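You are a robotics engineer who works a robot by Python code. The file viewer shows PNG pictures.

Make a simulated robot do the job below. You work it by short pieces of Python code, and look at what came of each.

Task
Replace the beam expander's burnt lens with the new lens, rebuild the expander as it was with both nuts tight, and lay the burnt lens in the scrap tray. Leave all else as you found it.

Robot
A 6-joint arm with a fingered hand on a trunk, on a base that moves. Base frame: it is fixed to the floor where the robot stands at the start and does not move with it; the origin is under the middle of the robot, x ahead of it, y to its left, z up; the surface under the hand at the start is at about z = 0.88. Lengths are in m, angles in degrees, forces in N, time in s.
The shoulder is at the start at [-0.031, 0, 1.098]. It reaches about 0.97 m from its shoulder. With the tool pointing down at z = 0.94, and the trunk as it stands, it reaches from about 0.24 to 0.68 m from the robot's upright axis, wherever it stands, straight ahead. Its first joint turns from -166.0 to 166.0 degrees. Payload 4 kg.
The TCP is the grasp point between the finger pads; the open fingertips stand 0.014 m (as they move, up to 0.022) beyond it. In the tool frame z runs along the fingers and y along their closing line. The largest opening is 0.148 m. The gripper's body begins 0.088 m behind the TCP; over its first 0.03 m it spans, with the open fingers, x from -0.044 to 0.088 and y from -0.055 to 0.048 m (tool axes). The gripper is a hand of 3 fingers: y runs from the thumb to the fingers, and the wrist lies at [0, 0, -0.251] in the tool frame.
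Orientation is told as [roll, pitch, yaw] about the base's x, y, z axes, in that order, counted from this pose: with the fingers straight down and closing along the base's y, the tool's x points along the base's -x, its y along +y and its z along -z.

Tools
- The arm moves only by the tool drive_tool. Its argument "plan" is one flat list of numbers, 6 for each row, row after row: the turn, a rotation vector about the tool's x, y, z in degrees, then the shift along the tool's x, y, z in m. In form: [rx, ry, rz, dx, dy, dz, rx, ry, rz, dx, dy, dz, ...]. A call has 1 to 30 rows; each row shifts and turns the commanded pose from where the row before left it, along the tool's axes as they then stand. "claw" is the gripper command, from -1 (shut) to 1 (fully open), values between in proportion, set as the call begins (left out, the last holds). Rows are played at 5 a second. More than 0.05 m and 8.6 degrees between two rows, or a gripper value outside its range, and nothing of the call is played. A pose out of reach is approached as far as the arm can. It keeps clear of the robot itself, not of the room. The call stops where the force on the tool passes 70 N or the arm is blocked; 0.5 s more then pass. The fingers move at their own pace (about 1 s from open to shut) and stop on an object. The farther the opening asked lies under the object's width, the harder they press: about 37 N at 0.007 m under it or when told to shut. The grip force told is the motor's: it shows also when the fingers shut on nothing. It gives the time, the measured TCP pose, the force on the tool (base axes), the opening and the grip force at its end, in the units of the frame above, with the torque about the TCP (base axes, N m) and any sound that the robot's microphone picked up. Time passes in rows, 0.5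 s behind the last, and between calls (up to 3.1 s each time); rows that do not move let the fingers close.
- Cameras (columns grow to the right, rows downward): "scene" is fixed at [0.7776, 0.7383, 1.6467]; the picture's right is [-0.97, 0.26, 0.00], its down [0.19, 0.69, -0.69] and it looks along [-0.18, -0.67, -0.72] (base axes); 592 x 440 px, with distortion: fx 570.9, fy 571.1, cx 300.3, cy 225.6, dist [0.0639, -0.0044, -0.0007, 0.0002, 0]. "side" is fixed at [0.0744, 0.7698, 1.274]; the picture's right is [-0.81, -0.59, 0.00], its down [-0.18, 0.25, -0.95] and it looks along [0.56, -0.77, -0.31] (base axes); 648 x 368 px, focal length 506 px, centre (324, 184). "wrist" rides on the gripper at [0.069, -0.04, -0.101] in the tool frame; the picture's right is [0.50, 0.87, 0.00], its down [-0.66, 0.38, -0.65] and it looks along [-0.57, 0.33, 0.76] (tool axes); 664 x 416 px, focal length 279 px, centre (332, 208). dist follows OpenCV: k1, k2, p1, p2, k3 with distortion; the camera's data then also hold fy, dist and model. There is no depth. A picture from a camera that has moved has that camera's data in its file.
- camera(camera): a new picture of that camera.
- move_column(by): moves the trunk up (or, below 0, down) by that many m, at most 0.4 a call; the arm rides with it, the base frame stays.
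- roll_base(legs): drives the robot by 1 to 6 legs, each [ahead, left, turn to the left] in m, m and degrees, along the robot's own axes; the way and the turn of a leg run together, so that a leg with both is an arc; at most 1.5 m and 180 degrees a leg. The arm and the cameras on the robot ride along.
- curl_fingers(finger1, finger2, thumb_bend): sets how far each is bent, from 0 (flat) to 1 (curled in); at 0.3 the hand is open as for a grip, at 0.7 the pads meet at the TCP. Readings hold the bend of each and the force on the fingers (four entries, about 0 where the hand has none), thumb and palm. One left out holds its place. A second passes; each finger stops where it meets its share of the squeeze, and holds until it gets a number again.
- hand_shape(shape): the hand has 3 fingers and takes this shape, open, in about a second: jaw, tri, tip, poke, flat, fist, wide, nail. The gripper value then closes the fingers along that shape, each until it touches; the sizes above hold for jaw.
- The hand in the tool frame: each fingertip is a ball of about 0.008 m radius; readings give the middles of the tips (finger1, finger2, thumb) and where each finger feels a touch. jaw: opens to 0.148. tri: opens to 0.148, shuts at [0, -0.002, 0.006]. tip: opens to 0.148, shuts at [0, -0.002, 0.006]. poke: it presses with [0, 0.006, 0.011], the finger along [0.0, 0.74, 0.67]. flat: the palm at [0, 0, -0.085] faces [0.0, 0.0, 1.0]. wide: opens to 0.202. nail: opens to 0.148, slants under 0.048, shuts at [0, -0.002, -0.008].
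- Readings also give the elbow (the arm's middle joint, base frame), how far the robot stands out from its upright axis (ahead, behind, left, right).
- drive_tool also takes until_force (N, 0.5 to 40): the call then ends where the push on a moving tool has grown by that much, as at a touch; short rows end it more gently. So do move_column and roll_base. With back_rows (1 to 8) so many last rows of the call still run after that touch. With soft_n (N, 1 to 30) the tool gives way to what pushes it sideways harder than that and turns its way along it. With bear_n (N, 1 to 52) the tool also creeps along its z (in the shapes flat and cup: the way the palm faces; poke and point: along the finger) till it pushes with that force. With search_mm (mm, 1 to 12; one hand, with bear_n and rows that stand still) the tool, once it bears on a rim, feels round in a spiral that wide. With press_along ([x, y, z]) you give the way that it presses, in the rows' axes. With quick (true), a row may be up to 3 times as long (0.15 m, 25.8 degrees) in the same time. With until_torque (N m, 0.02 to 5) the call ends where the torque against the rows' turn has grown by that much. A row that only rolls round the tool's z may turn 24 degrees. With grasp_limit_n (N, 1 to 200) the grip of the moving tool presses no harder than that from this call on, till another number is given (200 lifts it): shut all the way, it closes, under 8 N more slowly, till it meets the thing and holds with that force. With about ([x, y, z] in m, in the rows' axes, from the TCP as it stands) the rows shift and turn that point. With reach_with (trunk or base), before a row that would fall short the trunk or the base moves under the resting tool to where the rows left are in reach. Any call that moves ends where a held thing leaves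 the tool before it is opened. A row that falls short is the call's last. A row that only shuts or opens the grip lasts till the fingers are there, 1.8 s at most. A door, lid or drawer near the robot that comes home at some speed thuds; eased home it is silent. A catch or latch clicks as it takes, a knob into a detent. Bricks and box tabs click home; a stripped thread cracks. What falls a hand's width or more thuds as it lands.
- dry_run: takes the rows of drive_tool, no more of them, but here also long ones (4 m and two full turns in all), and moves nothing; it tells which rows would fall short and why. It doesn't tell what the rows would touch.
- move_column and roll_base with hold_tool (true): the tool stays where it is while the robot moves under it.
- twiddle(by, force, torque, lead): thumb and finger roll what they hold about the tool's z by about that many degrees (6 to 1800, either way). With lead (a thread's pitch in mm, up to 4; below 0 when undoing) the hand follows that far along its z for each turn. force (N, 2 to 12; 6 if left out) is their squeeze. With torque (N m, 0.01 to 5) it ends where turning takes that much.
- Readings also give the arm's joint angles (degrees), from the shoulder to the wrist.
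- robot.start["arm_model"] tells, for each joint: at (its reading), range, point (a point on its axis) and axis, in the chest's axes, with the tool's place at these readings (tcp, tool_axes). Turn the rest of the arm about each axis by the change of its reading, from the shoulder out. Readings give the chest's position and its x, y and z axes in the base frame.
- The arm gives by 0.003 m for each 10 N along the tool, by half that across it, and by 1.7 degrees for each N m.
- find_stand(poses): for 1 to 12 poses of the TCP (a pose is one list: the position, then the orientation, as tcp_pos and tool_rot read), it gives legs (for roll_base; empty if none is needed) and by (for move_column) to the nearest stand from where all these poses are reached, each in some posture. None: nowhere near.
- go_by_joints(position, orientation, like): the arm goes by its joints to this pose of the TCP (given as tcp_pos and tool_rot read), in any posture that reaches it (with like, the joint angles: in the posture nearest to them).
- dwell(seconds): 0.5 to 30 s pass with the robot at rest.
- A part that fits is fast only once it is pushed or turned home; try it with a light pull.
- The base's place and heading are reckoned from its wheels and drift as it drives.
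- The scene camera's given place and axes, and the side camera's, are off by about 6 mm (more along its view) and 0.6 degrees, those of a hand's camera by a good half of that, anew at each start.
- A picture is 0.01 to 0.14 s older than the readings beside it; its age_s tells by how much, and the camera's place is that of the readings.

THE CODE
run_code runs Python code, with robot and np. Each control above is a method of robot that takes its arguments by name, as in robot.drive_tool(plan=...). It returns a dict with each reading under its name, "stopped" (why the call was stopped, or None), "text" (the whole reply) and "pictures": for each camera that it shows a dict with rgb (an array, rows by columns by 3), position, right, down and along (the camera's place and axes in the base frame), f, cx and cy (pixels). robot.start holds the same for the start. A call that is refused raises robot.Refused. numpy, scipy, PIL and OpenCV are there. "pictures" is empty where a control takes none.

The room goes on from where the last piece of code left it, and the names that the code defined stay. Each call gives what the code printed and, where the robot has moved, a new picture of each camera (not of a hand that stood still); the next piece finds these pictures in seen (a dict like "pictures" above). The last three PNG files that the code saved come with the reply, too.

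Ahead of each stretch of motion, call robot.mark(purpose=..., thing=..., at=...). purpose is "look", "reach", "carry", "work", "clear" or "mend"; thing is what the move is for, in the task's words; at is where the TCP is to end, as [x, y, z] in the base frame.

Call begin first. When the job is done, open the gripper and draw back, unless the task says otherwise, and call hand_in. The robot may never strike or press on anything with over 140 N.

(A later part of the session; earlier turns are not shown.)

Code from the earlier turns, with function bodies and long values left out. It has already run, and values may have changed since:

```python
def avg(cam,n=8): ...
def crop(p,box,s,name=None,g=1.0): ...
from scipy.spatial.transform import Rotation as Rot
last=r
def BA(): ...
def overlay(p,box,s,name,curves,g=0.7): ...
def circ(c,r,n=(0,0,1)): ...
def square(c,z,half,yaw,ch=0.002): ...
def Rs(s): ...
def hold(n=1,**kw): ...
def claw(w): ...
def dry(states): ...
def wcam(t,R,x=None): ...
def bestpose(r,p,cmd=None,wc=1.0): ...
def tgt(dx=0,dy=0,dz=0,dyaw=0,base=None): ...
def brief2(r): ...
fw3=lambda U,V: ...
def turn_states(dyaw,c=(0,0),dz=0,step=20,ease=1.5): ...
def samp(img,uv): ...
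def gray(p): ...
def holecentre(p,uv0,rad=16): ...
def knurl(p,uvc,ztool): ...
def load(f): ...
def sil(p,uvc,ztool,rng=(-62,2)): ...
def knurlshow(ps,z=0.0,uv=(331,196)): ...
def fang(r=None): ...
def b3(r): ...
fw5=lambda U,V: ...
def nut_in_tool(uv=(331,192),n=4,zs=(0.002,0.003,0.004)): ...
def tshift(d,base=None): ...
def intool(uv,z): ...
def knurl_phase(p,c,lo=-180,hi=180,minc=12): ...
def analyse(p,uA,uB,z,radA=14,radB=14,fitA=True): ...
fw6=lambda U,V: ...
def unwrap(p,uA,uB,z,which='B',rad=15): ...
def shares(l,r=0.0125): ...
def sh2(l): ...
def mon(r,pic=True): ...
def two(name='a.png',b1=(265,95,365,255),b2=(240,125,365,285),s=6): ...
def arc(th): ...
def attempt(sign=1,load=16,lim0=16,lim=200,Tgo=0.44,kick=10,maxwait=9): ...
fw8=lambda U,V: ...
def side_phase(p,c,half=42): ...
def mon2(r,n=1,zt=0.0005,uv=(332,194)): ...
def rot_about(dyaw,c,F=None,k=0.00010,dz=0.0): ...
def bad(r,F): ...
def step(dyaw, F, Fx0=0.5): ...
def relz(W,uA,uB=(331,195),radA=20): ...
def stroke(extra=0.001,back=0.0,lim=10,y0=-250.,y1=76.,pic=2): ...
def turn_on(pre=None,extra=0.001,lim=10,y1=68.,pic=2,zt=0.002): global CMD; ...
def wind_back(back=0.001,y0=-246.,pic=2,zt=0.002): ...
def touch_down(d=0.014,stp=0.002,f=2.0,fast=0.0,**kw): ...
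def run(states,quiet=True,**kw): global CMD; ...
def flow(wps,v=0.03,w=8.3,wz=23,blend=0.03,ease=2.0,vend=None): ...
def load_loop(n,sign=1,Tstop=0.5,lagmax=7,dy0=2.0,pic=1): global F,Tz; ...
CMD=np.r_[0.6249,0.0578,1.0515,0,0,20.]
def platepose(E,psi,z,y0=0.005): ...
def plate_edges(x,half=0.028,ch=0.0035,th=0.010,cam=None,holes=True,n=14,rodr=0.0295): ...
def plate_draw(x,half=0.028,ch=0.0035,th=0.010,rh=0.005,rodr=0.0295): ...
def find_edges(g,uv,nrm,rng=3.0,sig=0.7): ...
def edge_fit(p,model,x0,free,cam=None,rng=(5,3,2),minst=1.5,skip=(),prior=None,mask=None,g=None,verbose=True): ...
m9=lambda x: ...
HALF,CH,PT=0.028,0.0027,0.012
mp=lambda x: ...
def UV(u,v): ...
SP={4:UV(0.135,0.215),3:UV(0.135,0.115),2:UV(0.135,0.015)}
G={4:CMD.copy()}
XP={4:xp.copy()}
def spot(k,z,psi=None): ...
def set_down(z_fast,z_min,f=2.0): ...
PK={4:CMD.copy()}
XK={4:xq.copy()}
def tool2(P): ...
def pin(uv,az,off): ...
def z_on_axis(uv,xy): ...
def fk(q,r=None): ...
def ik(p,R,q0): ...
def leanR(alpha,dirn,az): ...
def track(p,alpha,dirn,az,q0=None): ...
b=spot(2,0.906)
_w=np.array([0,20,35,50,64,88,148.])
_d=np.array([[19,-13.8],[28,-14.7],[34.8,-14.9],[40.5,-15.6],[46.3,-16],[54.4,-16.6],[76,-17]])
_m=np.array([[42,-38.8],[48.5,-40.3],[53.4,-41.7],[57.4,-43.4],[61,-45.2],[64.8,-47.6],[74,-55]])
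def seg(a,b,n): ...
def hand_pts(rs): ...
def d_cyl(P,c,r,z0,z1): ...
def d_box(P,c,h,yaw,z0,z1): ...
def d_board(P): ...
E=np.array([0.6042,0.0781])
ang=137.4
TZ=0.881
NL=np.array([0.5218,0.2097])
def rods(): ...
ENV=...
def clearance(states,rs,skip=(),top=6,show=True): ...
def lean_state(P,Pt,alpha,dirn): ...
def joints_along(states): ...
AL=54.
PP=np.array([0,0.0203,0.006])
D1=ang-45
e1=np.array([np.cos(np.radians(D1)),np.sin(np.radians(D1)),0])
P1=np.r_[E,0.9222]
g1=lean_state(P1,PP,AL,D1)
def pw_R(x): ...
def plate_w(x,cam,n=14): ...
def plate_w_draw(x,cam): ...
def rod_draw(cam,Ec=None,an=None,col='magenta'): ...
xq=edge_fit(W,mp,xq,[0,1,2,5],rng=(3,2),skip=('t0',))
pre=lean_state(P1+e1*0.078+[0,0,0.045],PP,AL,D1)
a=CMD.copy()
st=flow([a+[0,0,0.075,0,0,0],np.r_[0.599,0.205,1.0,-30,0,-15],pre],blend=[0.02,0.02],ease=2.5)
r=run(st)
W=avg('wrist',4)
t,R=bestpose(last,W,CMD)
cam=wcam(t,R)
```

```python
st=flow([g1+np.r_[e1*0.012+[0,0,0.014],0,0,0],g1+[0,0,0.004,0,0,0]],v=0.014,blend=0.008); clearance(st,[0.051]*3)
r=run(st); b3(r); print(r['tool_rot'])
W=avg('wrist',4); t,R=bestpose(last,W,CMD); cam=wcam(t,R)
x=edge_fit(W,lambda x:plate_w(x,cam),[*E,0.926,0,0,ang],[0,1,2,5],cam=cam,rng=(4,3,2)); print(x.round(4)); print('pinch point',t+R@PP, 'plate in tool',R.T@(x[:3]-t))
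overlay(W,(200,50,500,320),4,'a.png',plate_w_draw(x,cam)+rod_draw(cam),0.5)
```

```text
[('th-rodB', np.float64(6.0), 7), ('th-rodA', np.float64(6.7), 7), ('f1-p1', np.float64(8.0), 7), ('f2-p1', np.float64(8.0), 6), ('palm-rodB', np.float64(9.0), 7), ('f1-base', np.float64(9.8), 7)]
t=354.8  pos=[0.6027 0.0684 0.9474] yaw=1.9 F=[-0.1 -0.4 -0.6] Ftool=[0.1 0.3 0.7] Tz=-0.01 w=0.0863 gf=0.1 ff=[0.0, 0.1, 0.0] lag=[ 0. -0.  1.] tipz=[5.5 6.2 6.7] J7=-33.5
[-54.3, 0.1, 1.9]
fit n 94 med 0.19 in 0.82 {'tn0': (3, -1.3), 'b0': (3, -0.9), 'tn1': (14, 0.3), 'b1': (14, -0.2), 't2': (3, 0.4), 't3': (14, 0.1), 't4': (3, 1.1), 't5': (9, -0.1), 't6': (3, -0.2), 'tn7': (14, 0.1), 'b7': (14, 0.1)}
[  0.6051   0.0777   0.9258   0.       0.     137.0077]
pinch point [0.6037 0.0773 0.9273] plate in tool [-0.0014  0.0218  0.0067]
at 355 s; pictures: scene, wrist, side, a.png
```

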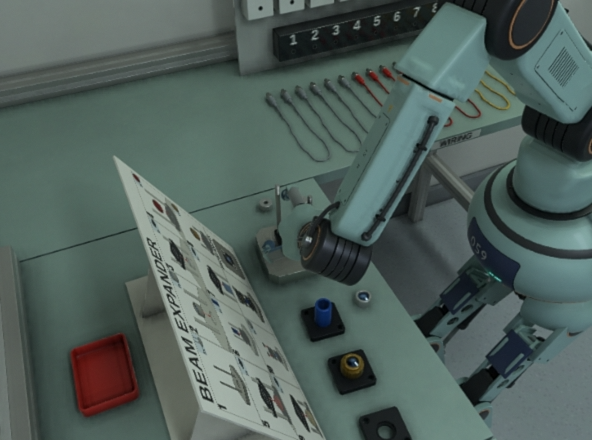

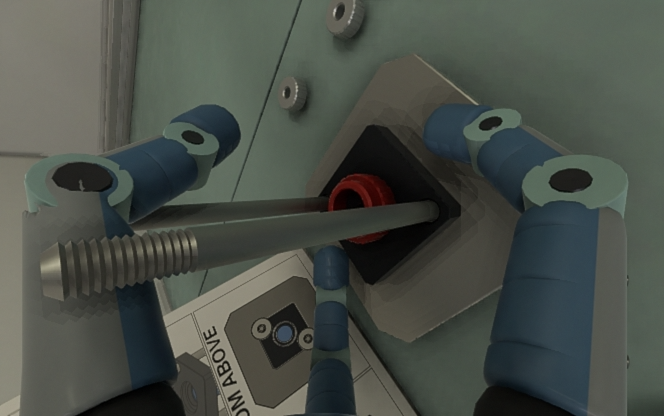

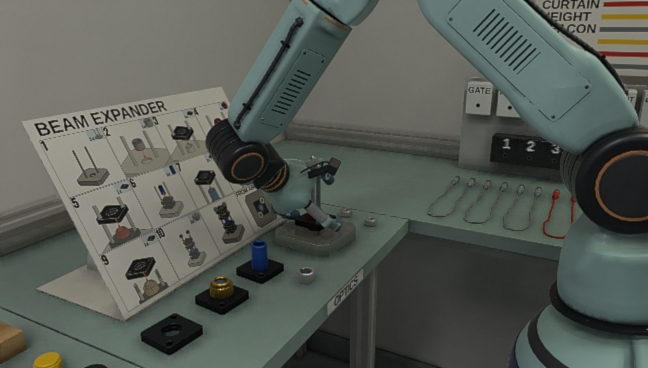

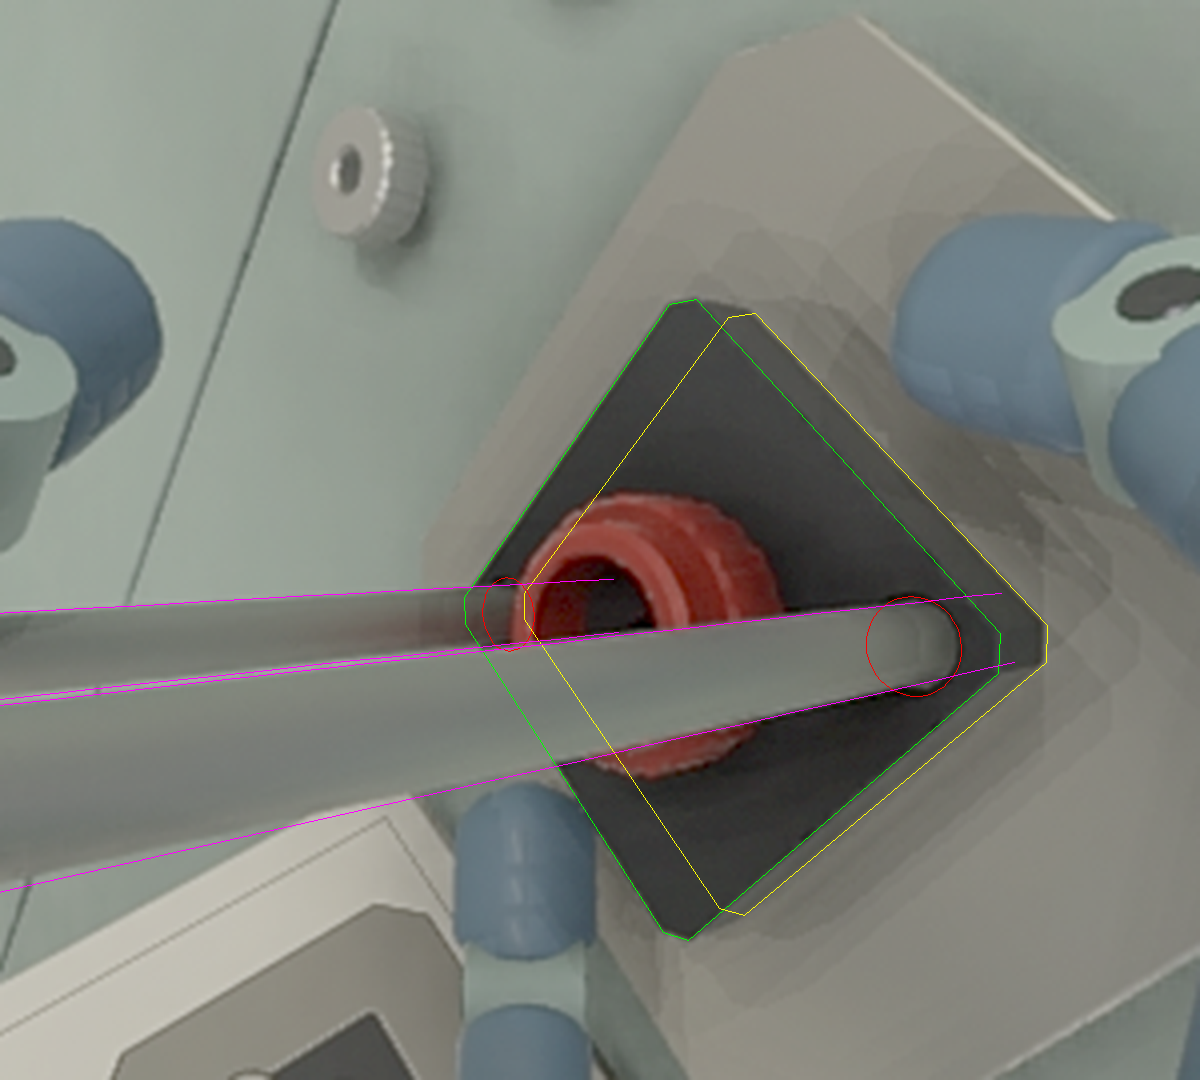

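```python
g=tgt(0.0012,0.0004,-0.0062)
r=run([(CMD+g)/2,g]); 
r=hold(4,claw=claw(0.052),grasp_limit_n=8); mon2(r,0); print(r.get('touch'),r['fingertips'],r['mean force'])
def look_plate(x0,free=(0,1,2,3,4,5),skip=(),n=3,box=(200,50,500,320),rng=(3,2),rods_=True):
    global W,t,R,cam
    W=avg('wrist',n); t,R=bestpose(last,W,CMD); cam=wcam(t,R)
    x=edge_fit(W,lambda x:plate_w(x,cam),x0,list(free),cam=cam,rng=rng,skip=skip,verbose=False); print('plate',x[:3].round(4),x[3:].round(1),'in tool',(R.T@(x[:3]-t)*1000).round(1),'tcp',t.round(4))
    overlay(W,box,4,'a.png',plate_w_draw(x,cam)+(rod_draw(cam) if rods_ else []),0.5); return x
x=look_plate(x)
```

```text
t=361.4  yaw=1.9 T=0.03 F=[ 0.4  1.8 -0.3] f=[6. 5. 0.] w=59.3 gf=8.5 lag=[-5.  3.  0.] r=[39.8 38.1 31.2] z=[4.8 5.1 4.8]
[[0.0298, 0.0168, 0.0044], [-0.0279, 0.0183, 0.0048], None] [[0.0361, 0.0168, 0.0048], [-0.034, 0.0172, 0.0051], [0.0002, -0.0312, 0.0048]] [-0.48, 1.24, -1.31]
plate [0.6055 0.0769 0.9272] [ -2.3  -1.4 137.5] in tool [-0.3 14.3  4. ] tcp [0.6054 0.0718 0.9411]
at 362 s; pictures: scene, wrist, side, a.png
```

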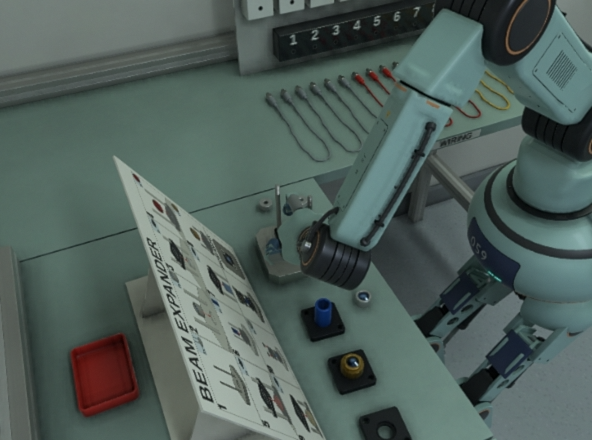

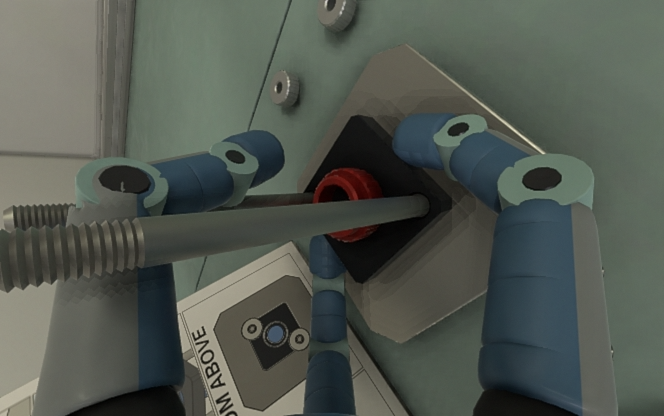

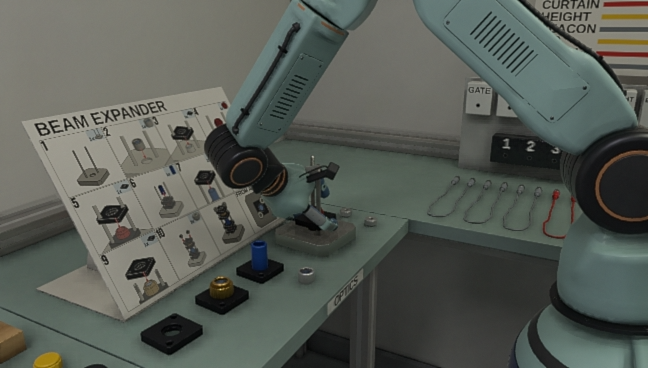

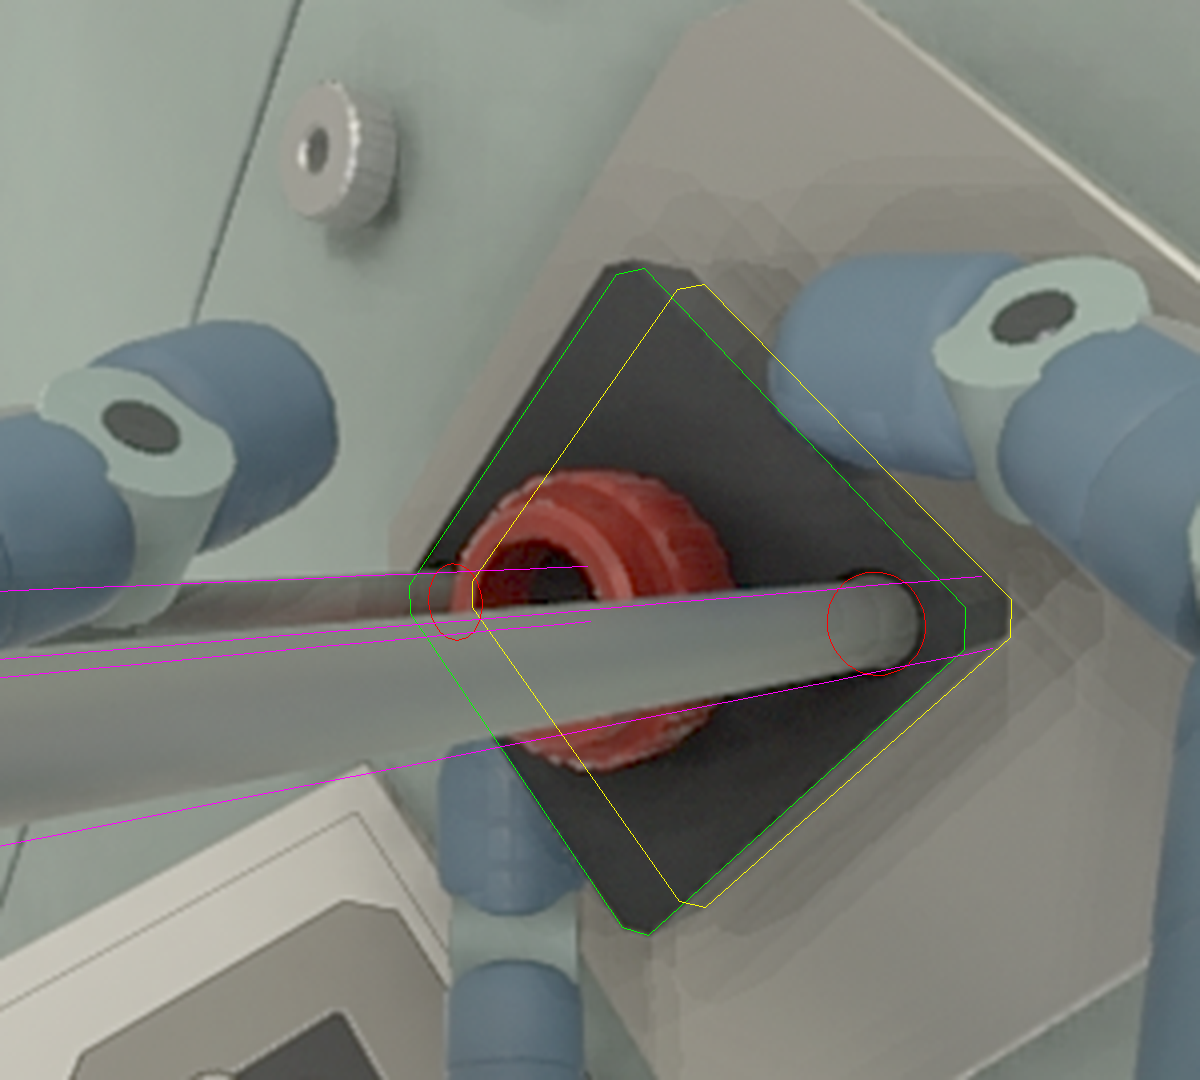

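```python
x=look_plate([*x[:3],0,0,137.2],rng=(5,3,2,2)); x1a=x.copy(); G[1]=CMD.copy()
robot.mark(purpose="carry",thing="first plate with the red cell",at=[float(SP[4][0]),float(SP[4][1]),0.92])
r=run([tgt(dz=z) for z in np.r_[0.002,np.arange(0.006,0.0461,0.005)]],until_force=4); mon2(r,0); print(r.get('touch'),r['fingertips'],r['force'])
x=look_plate(x+[0,0,0.044,0,0,0],rng=(6,4,2,2))
S={c:avg(c,4) for c in ('side',)}; crop(S['side'],(265,130,365,260),8,'b.png',0.55)
```

```text
plate [0.6047 0.0772 0.9291] [ -3.1   0.  137.4] in tool [ 0.5 13.   2.6] tcp [0.6054 0.0718 0.9411]
t=366.6  yaw=2.1 T=-0.01 F=[-0.6  3.2 -2. ] f=[6. 7. 0.] w=59.1 gf=7.6 lag=[-5.  3.  0.] r=[39.8 38.9 31.2] z=[4.8 4.9 4.8]
[[0.0292, 0.0169, 0.0053], [-0.0282, 0.0163, 0.0053], None] [[0.0361, 0.0168, 0.0048], [-0.0347, 0.0175, 0.0049], [0.0002, -0.0312, 0.0048]] [0.5, 3.5, -1.4]
plate [0.6048 0.0765 0.9742] [ -0.5  -0.9 137.7] in tool [-0.3 13.4  3.1] tcp [0.6047 0.0712 0.9869]
at 369 s; pictures: scene, wrist, side, a.png, b.png
```

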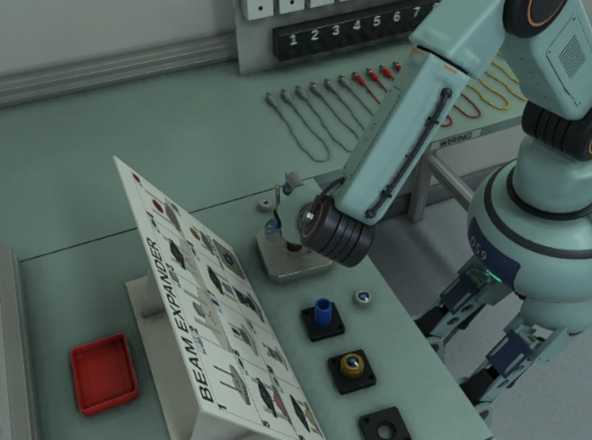

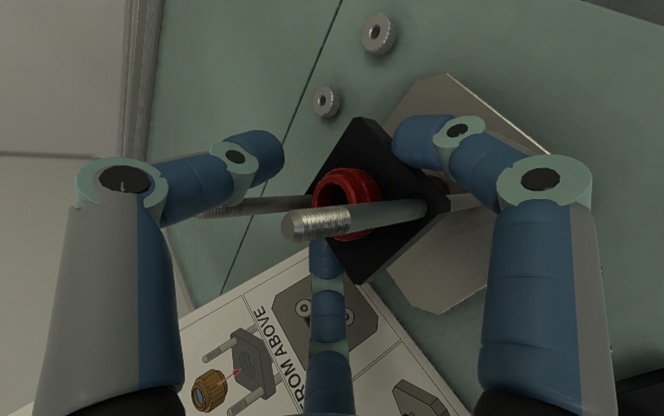

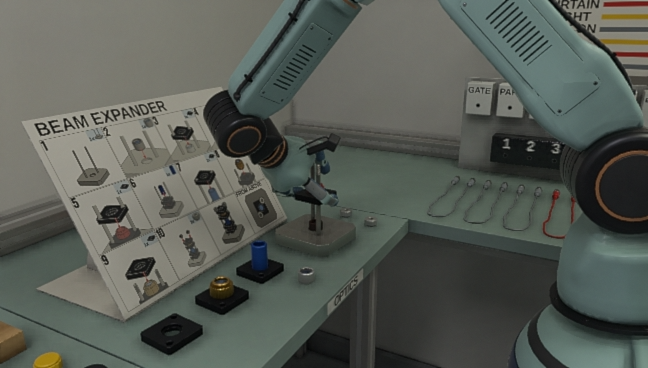

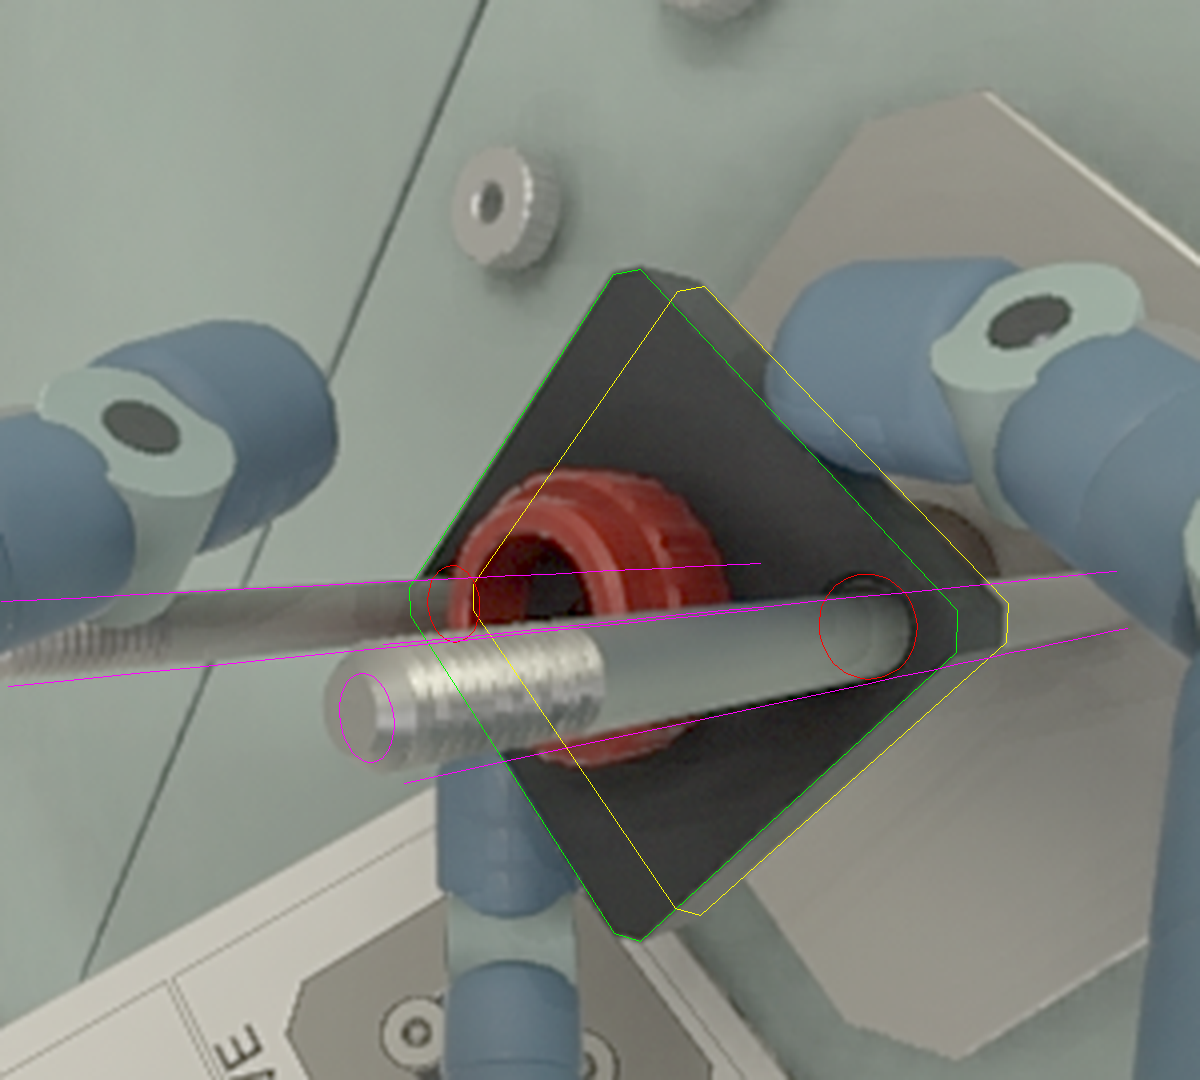

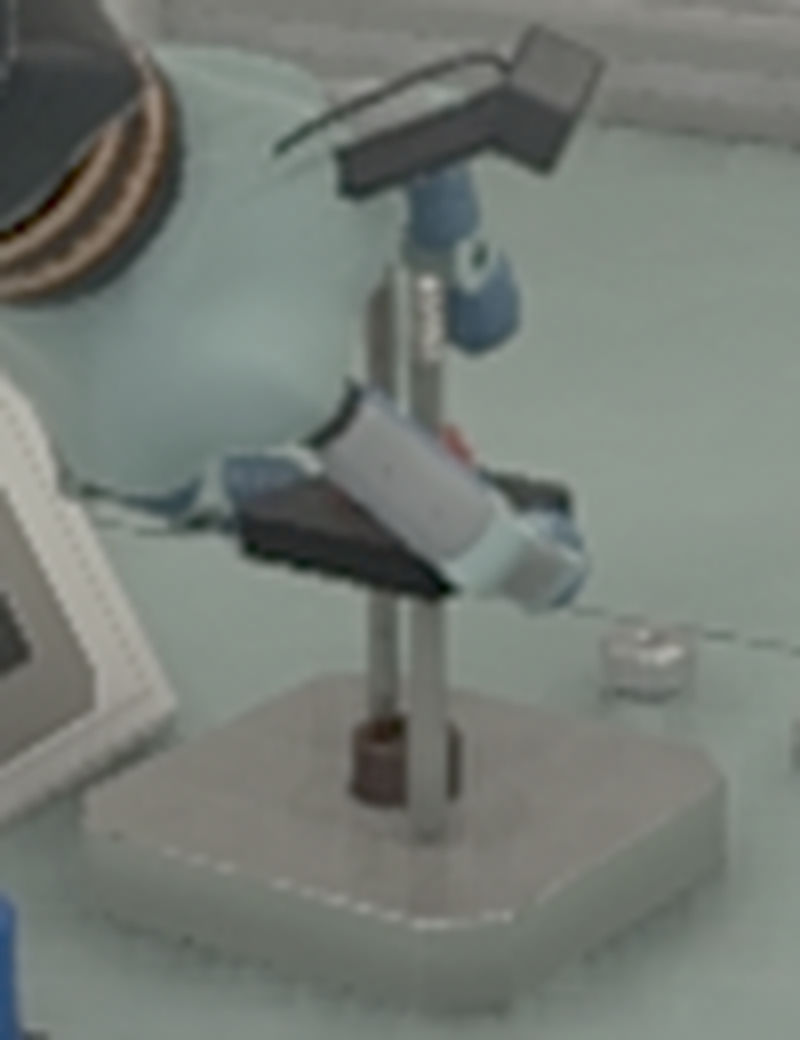

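```python
zs=np.r_[0.003,np.arange(0.008,0.0741,0.0055)]
r=run([tgt(dy=min(0.0014,z*0.08),dz=z) for z in zs],until_force=4); mon2(r,0); print(r.get('touch'),r['fingertips'],r['force'])
x=look_plate(x+[0,0.001,zs[-1],0,0,0],rng=(6,4,2,2))
S={c:avg(c,4) for c in ('side',)}; crop(S['side'],(265,100,365,230),8,'b.png',0.55)
```

```text
t=374.9  yaw=1.9 T=-0.01 F=[-0.1  0.7  0.1] f=[6. 6. 0.] w=58.7 gf=8.2 lag=[-5.  3.  0.] r=[39.8 38.9 31.2] z=[4.8 4.9 4.8]
[[0.0292, 0.0165, 0.0053], [-0.0291, 0.0172, 0.0046], None] [[0.0361, 0.0168, 0.0048], [-0.0347, 0.0175, 0.0049], [0.0002, -0.0312, 0.0048]] [0.1, 0.3, -0.6]
plate [0.6053 0.078  1.0472] [ -1.8   0.  137.5] in tool [-0.2 12.4  3.2] tcp [0.6053 0.0733 1.0591]
at 378 s; pictures: scene, wrist, side, a.png, b.png
```

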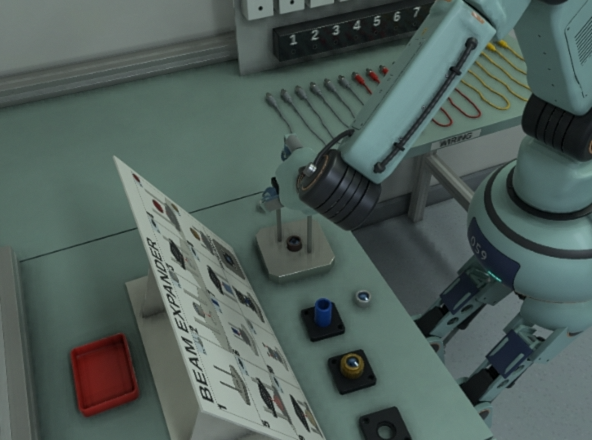

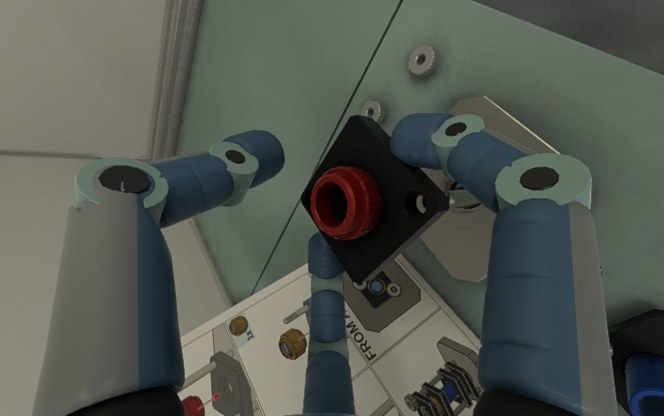

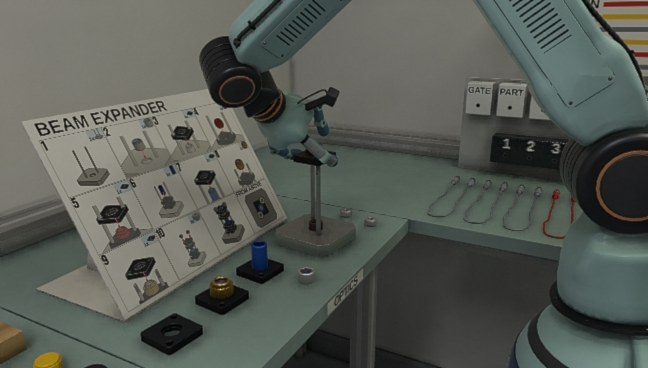

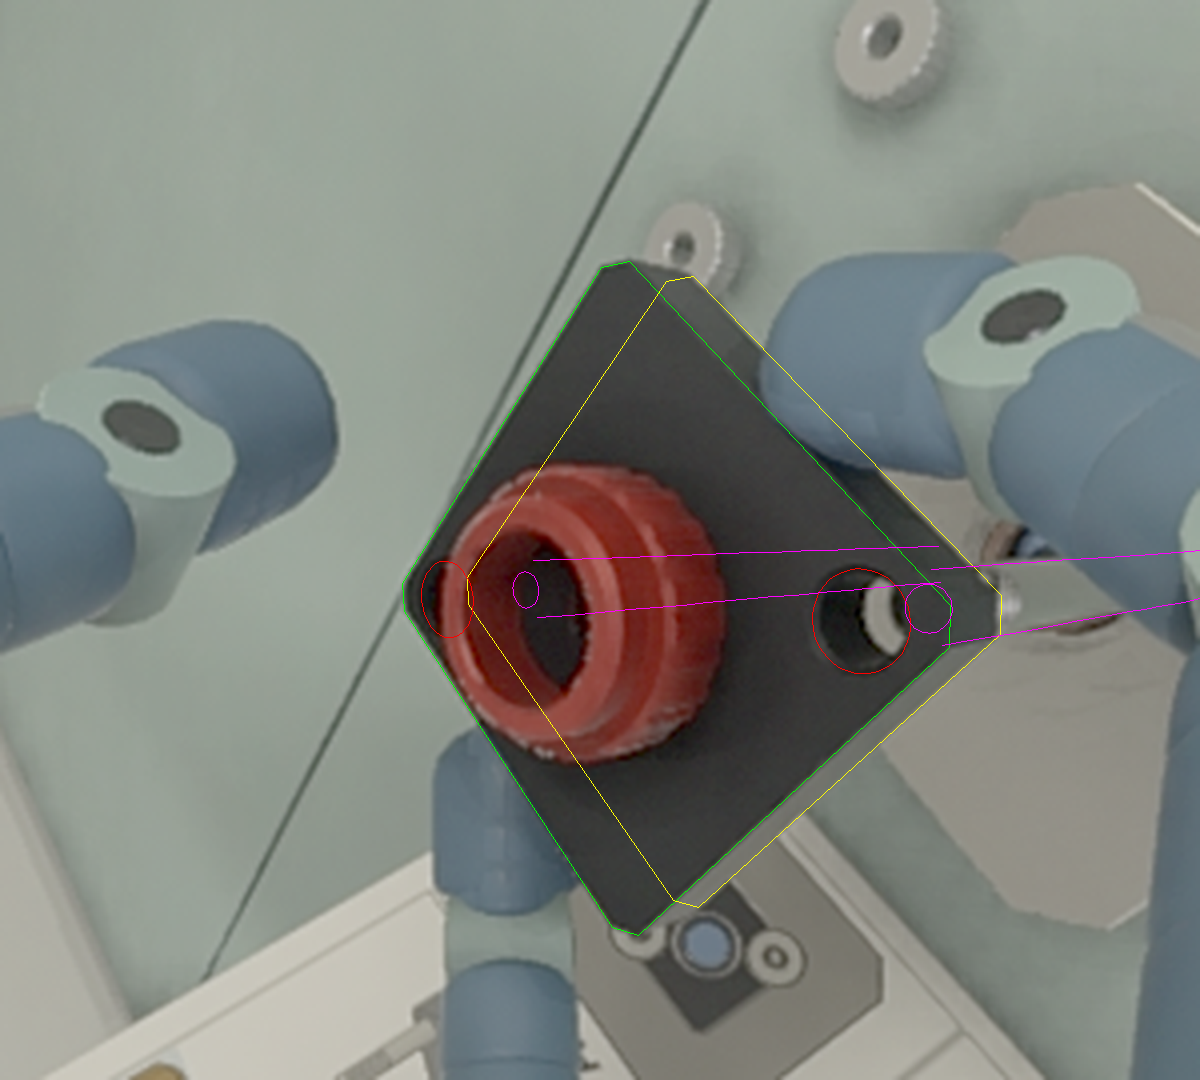

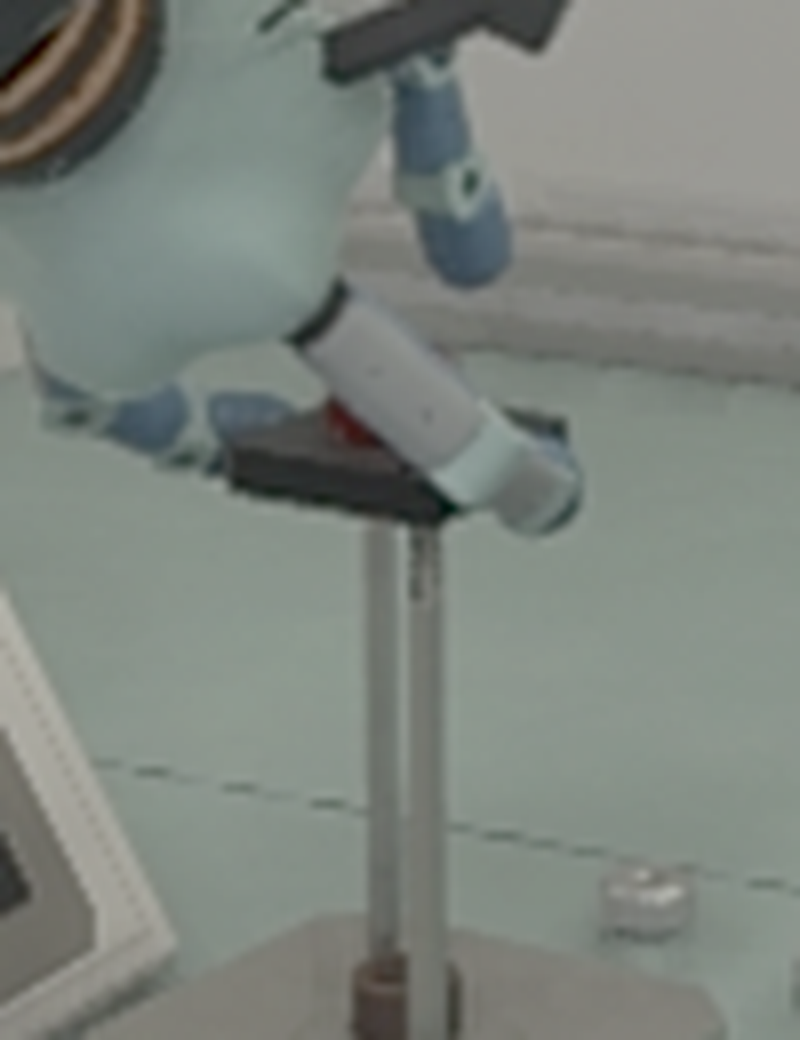

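```python
r=run([tgt(dz=0.002),tgt(dz=0.005)]); mon2(r,0); print(r['force'])
x=look_plate(x+[0,0.0,0.005,0,0,0],rng=(6,4,2,2))
x=look_plate(x,rng=(3,2,2))
```

```text
t=380.5  yaw=1.9 T=0.02 F=[-0.   0.5 -0.6] f=[6. 6. 0.] w=58.7 gf=8.6 lag=[-5.  3.  0.] r=[39.8 38.9 31.2] z=[4.8 4.9 4.8]
[0.0, 0.8, -0.1]
plate [0.6053 0.0775 1.0526] [ -1.7   0.  137.6] in tool [-0.2 12.5  3.3] tcp [0.6053 0.0728 1.0646]
plate [0.6053 0.0775 1.0526] [ -1.7   0.  137.6] in tool [-0.1 12.5  3.2] tcp [0.6053 0.0728 1.0646]
at 383 s; pictures: scene, wrist, side, a.png
```

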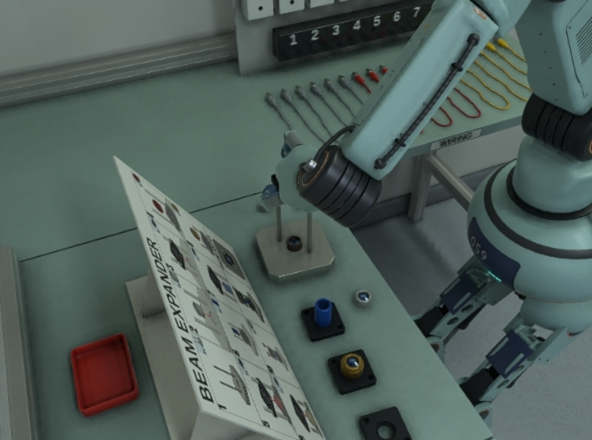

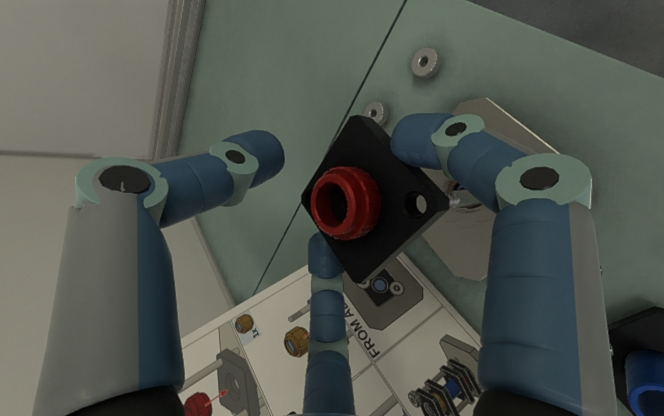

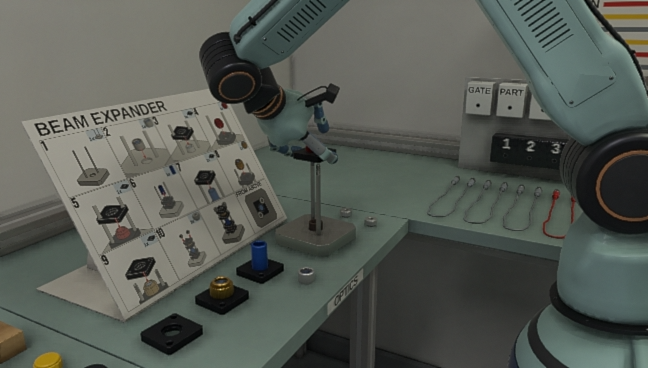

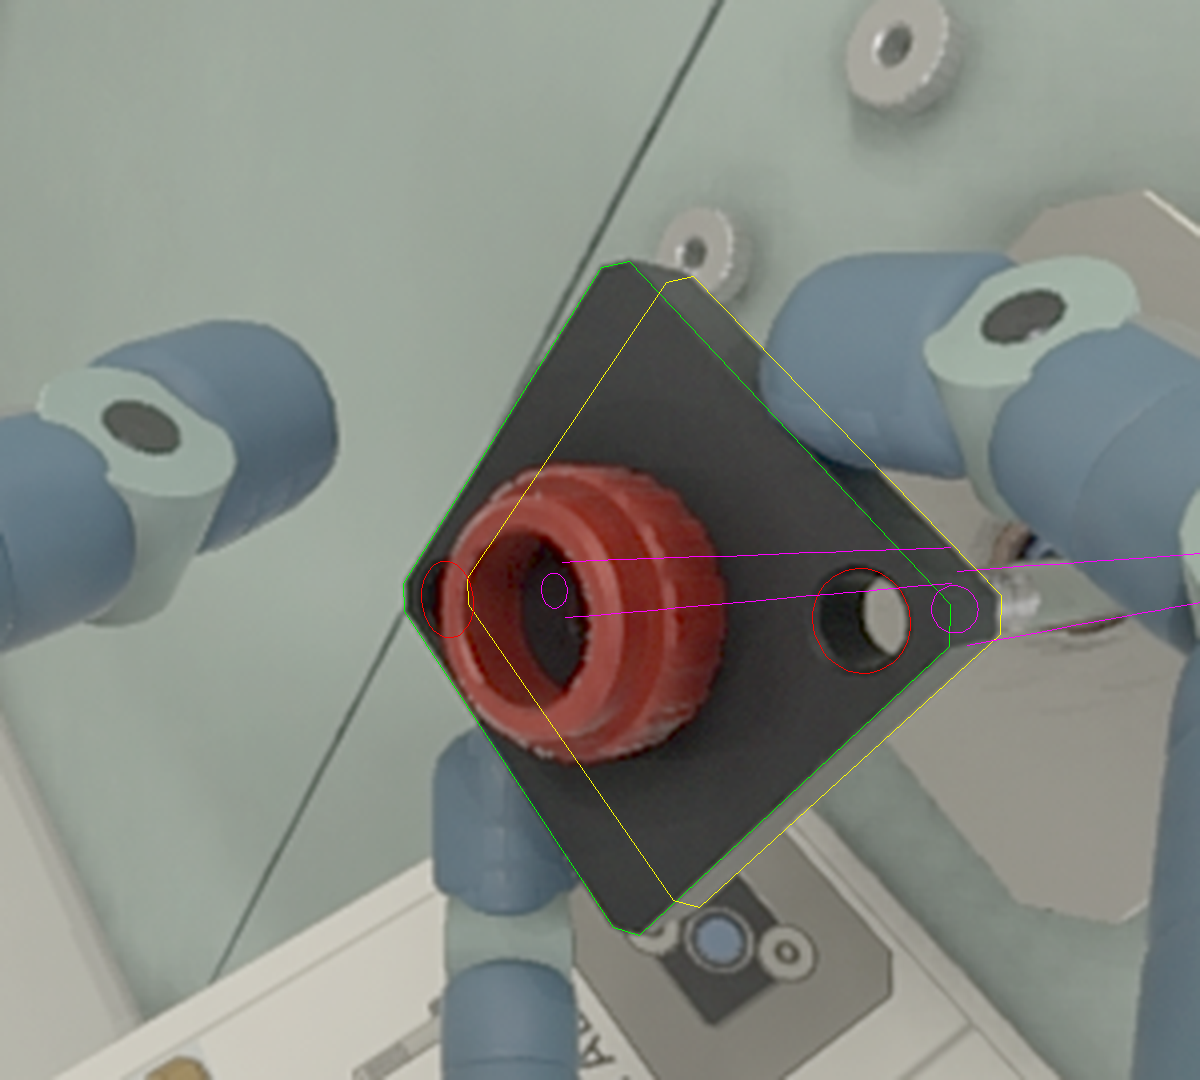

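```python
REF1=dict(W=W,cmd=CMD.copy(),t=t.copy(),x=x.copy(),xt=R.T@(x[:3]-t)); PT1=REF1['xt']
C4=PK[4][:3]+Rs(PK[4])@XK[4][:3]; print(C4)
C4=np.r_[C4[:2],0.905]
b=lean_state(C4+[0,0,0.012],PT1,52.4,105); a=CMD.copy()
st=flow([a+[0,0.004,0.012,0.3,0,0],np.r_[b[0]+0.006,b[1]-0.05,1.03,-52.4,0,13],b+[0,0,0.03,0,0,0],b],v=0.024,blend=[0.008,0.08,0.02],ease=3.5); print(len(st))
clearance(st+[b-[0,0,0.012,0,0,0]],[0.04,0.04,0.031],skip=('p1','red')); Q=joints_along(st); print(Q[-1].round(0)); dry(st)
```

```text
[0.5682 0.4316 0.8901]
21
[('f2-p4', np.float64(-2.1), 21), ('f1-p4', np.float64(0.3), 21), ('f1-table', np.float64(8.1), 21), ('f2-table', np.float64(8.1), 21), ('f1-rodB', np.float64(15.1), 0), ('f2-rodA', np.float64(20.7), 0)]
min [-45.  19.  63. -52.  81. -47.] max [-14.  55. 102. -43.  98. -38.] step [3. 3. 3. 1. 1. 1.] err 0.0
[-45.  55.  63. -43.  96. -38.]
every row is in reach
fingertips at the last pose, as now bent (base frame): [[0.535, 0.424, 0.911], [0.603, 0.442, 0.911], [0.576, 0.406, 0.949]]
at 385 s; pictures: scene, wrist, side
```

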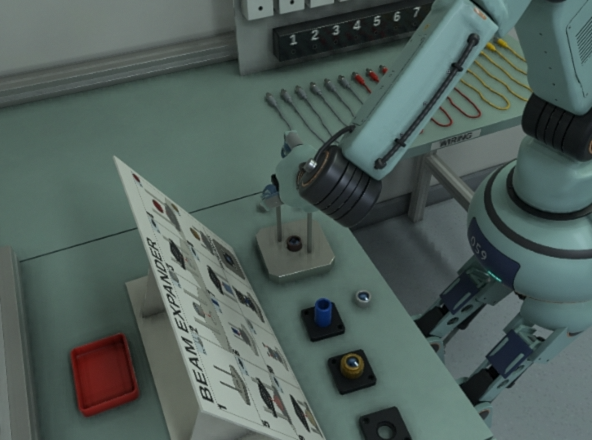

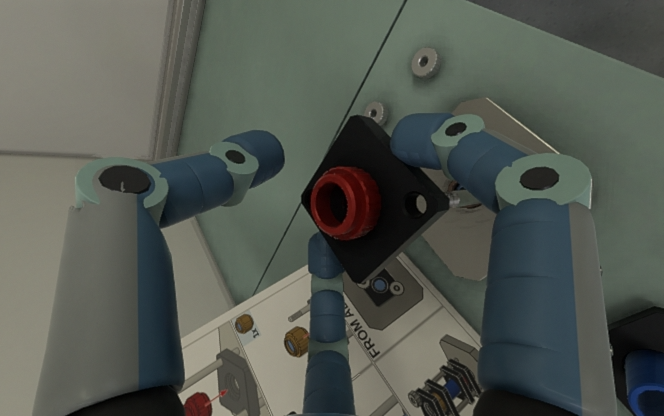

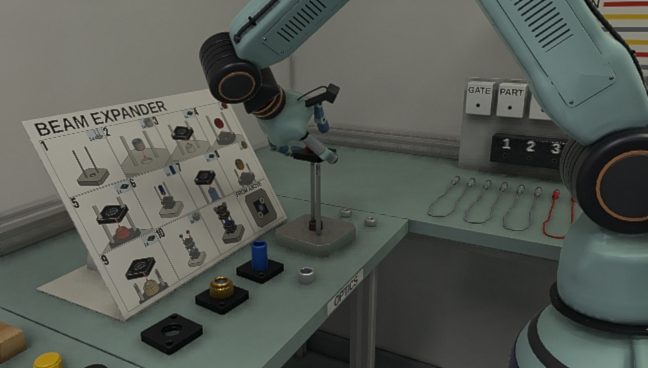

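```python
b=lean_state(C4+[0,0,0.012],PT1,52.4,96); a=CMD.copy()
st=flow([a+[0,0.004,0.012,0.3,0,0],np.r_[b[0]+0.006,b[1]-0.05,1.03,-52.4,0,5],b+[0,0,0.03,0,0,0],b],v=0.024,blend=[0.008,0.08,0.02],ease=3.5)
clearance(st+[b-[0,0,0.012,0,0,0]],[0.04,0.04,0.031],skip=('p1','red'),top=8); Q=joints_along(st)
r=run(st); b3(r); print(r['tool_rot'],r['chest position'])
x=look_plate([*(CMD[:3]+Rs(CMD)@PT1),0,0,141.3],rng=(5,3,2,2),rods_=False)
S={c:avg(c,4) for c in ('side',)}; crop(S['side'],(0,180,260,368),5,'b.png',0.55)
```

```text
[('f2-p4', np.float64(-1.2), 21), ('f1-p4', np.float64(0.6), 21), ('f1-table', np.float64(8.1), 21), ('f2-table', np.float64(8.1), 21), ('f1-rodB', np.float64(15.1), 0), ('f2-rodA', np.float64(20.7), 0), ('th-p4', np.float64(36.6), 21), ('f2-board', np.float64(39.2), 21)]
min [-44.  19.  54. -52.  81. -47.] max [-14.  59. 102. -39. 105. -36.] step [3. 3. 4. 1. 2. 1.] err 0.0
t=392.0  pos=[0.5705 0.4269 0.927 ] yaw=5.6 F=[ 0.2 -0.6 -0.2] Ftool=[-0.1 -0.2  0.6] Tz=0.0 w=0.0586 gf=7.8 ff=[5.8, 5.8, 0.0] lag=[-5.  3.  0.] tipz=[4.8 4.9 4.8] J7=-35.9
[-52.3, 0.2, 5.6] [0.1028, 0.0879, 1.1026]
plate [0.5692 0.4322 0.9166] [  0.4   0.2 141.1] in tool [ 0.  12.3  3. ] tcp [0.5698 0.427  0.9281]
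at 395 s; pictures: scene, wrist, side, a.png, b.png
```

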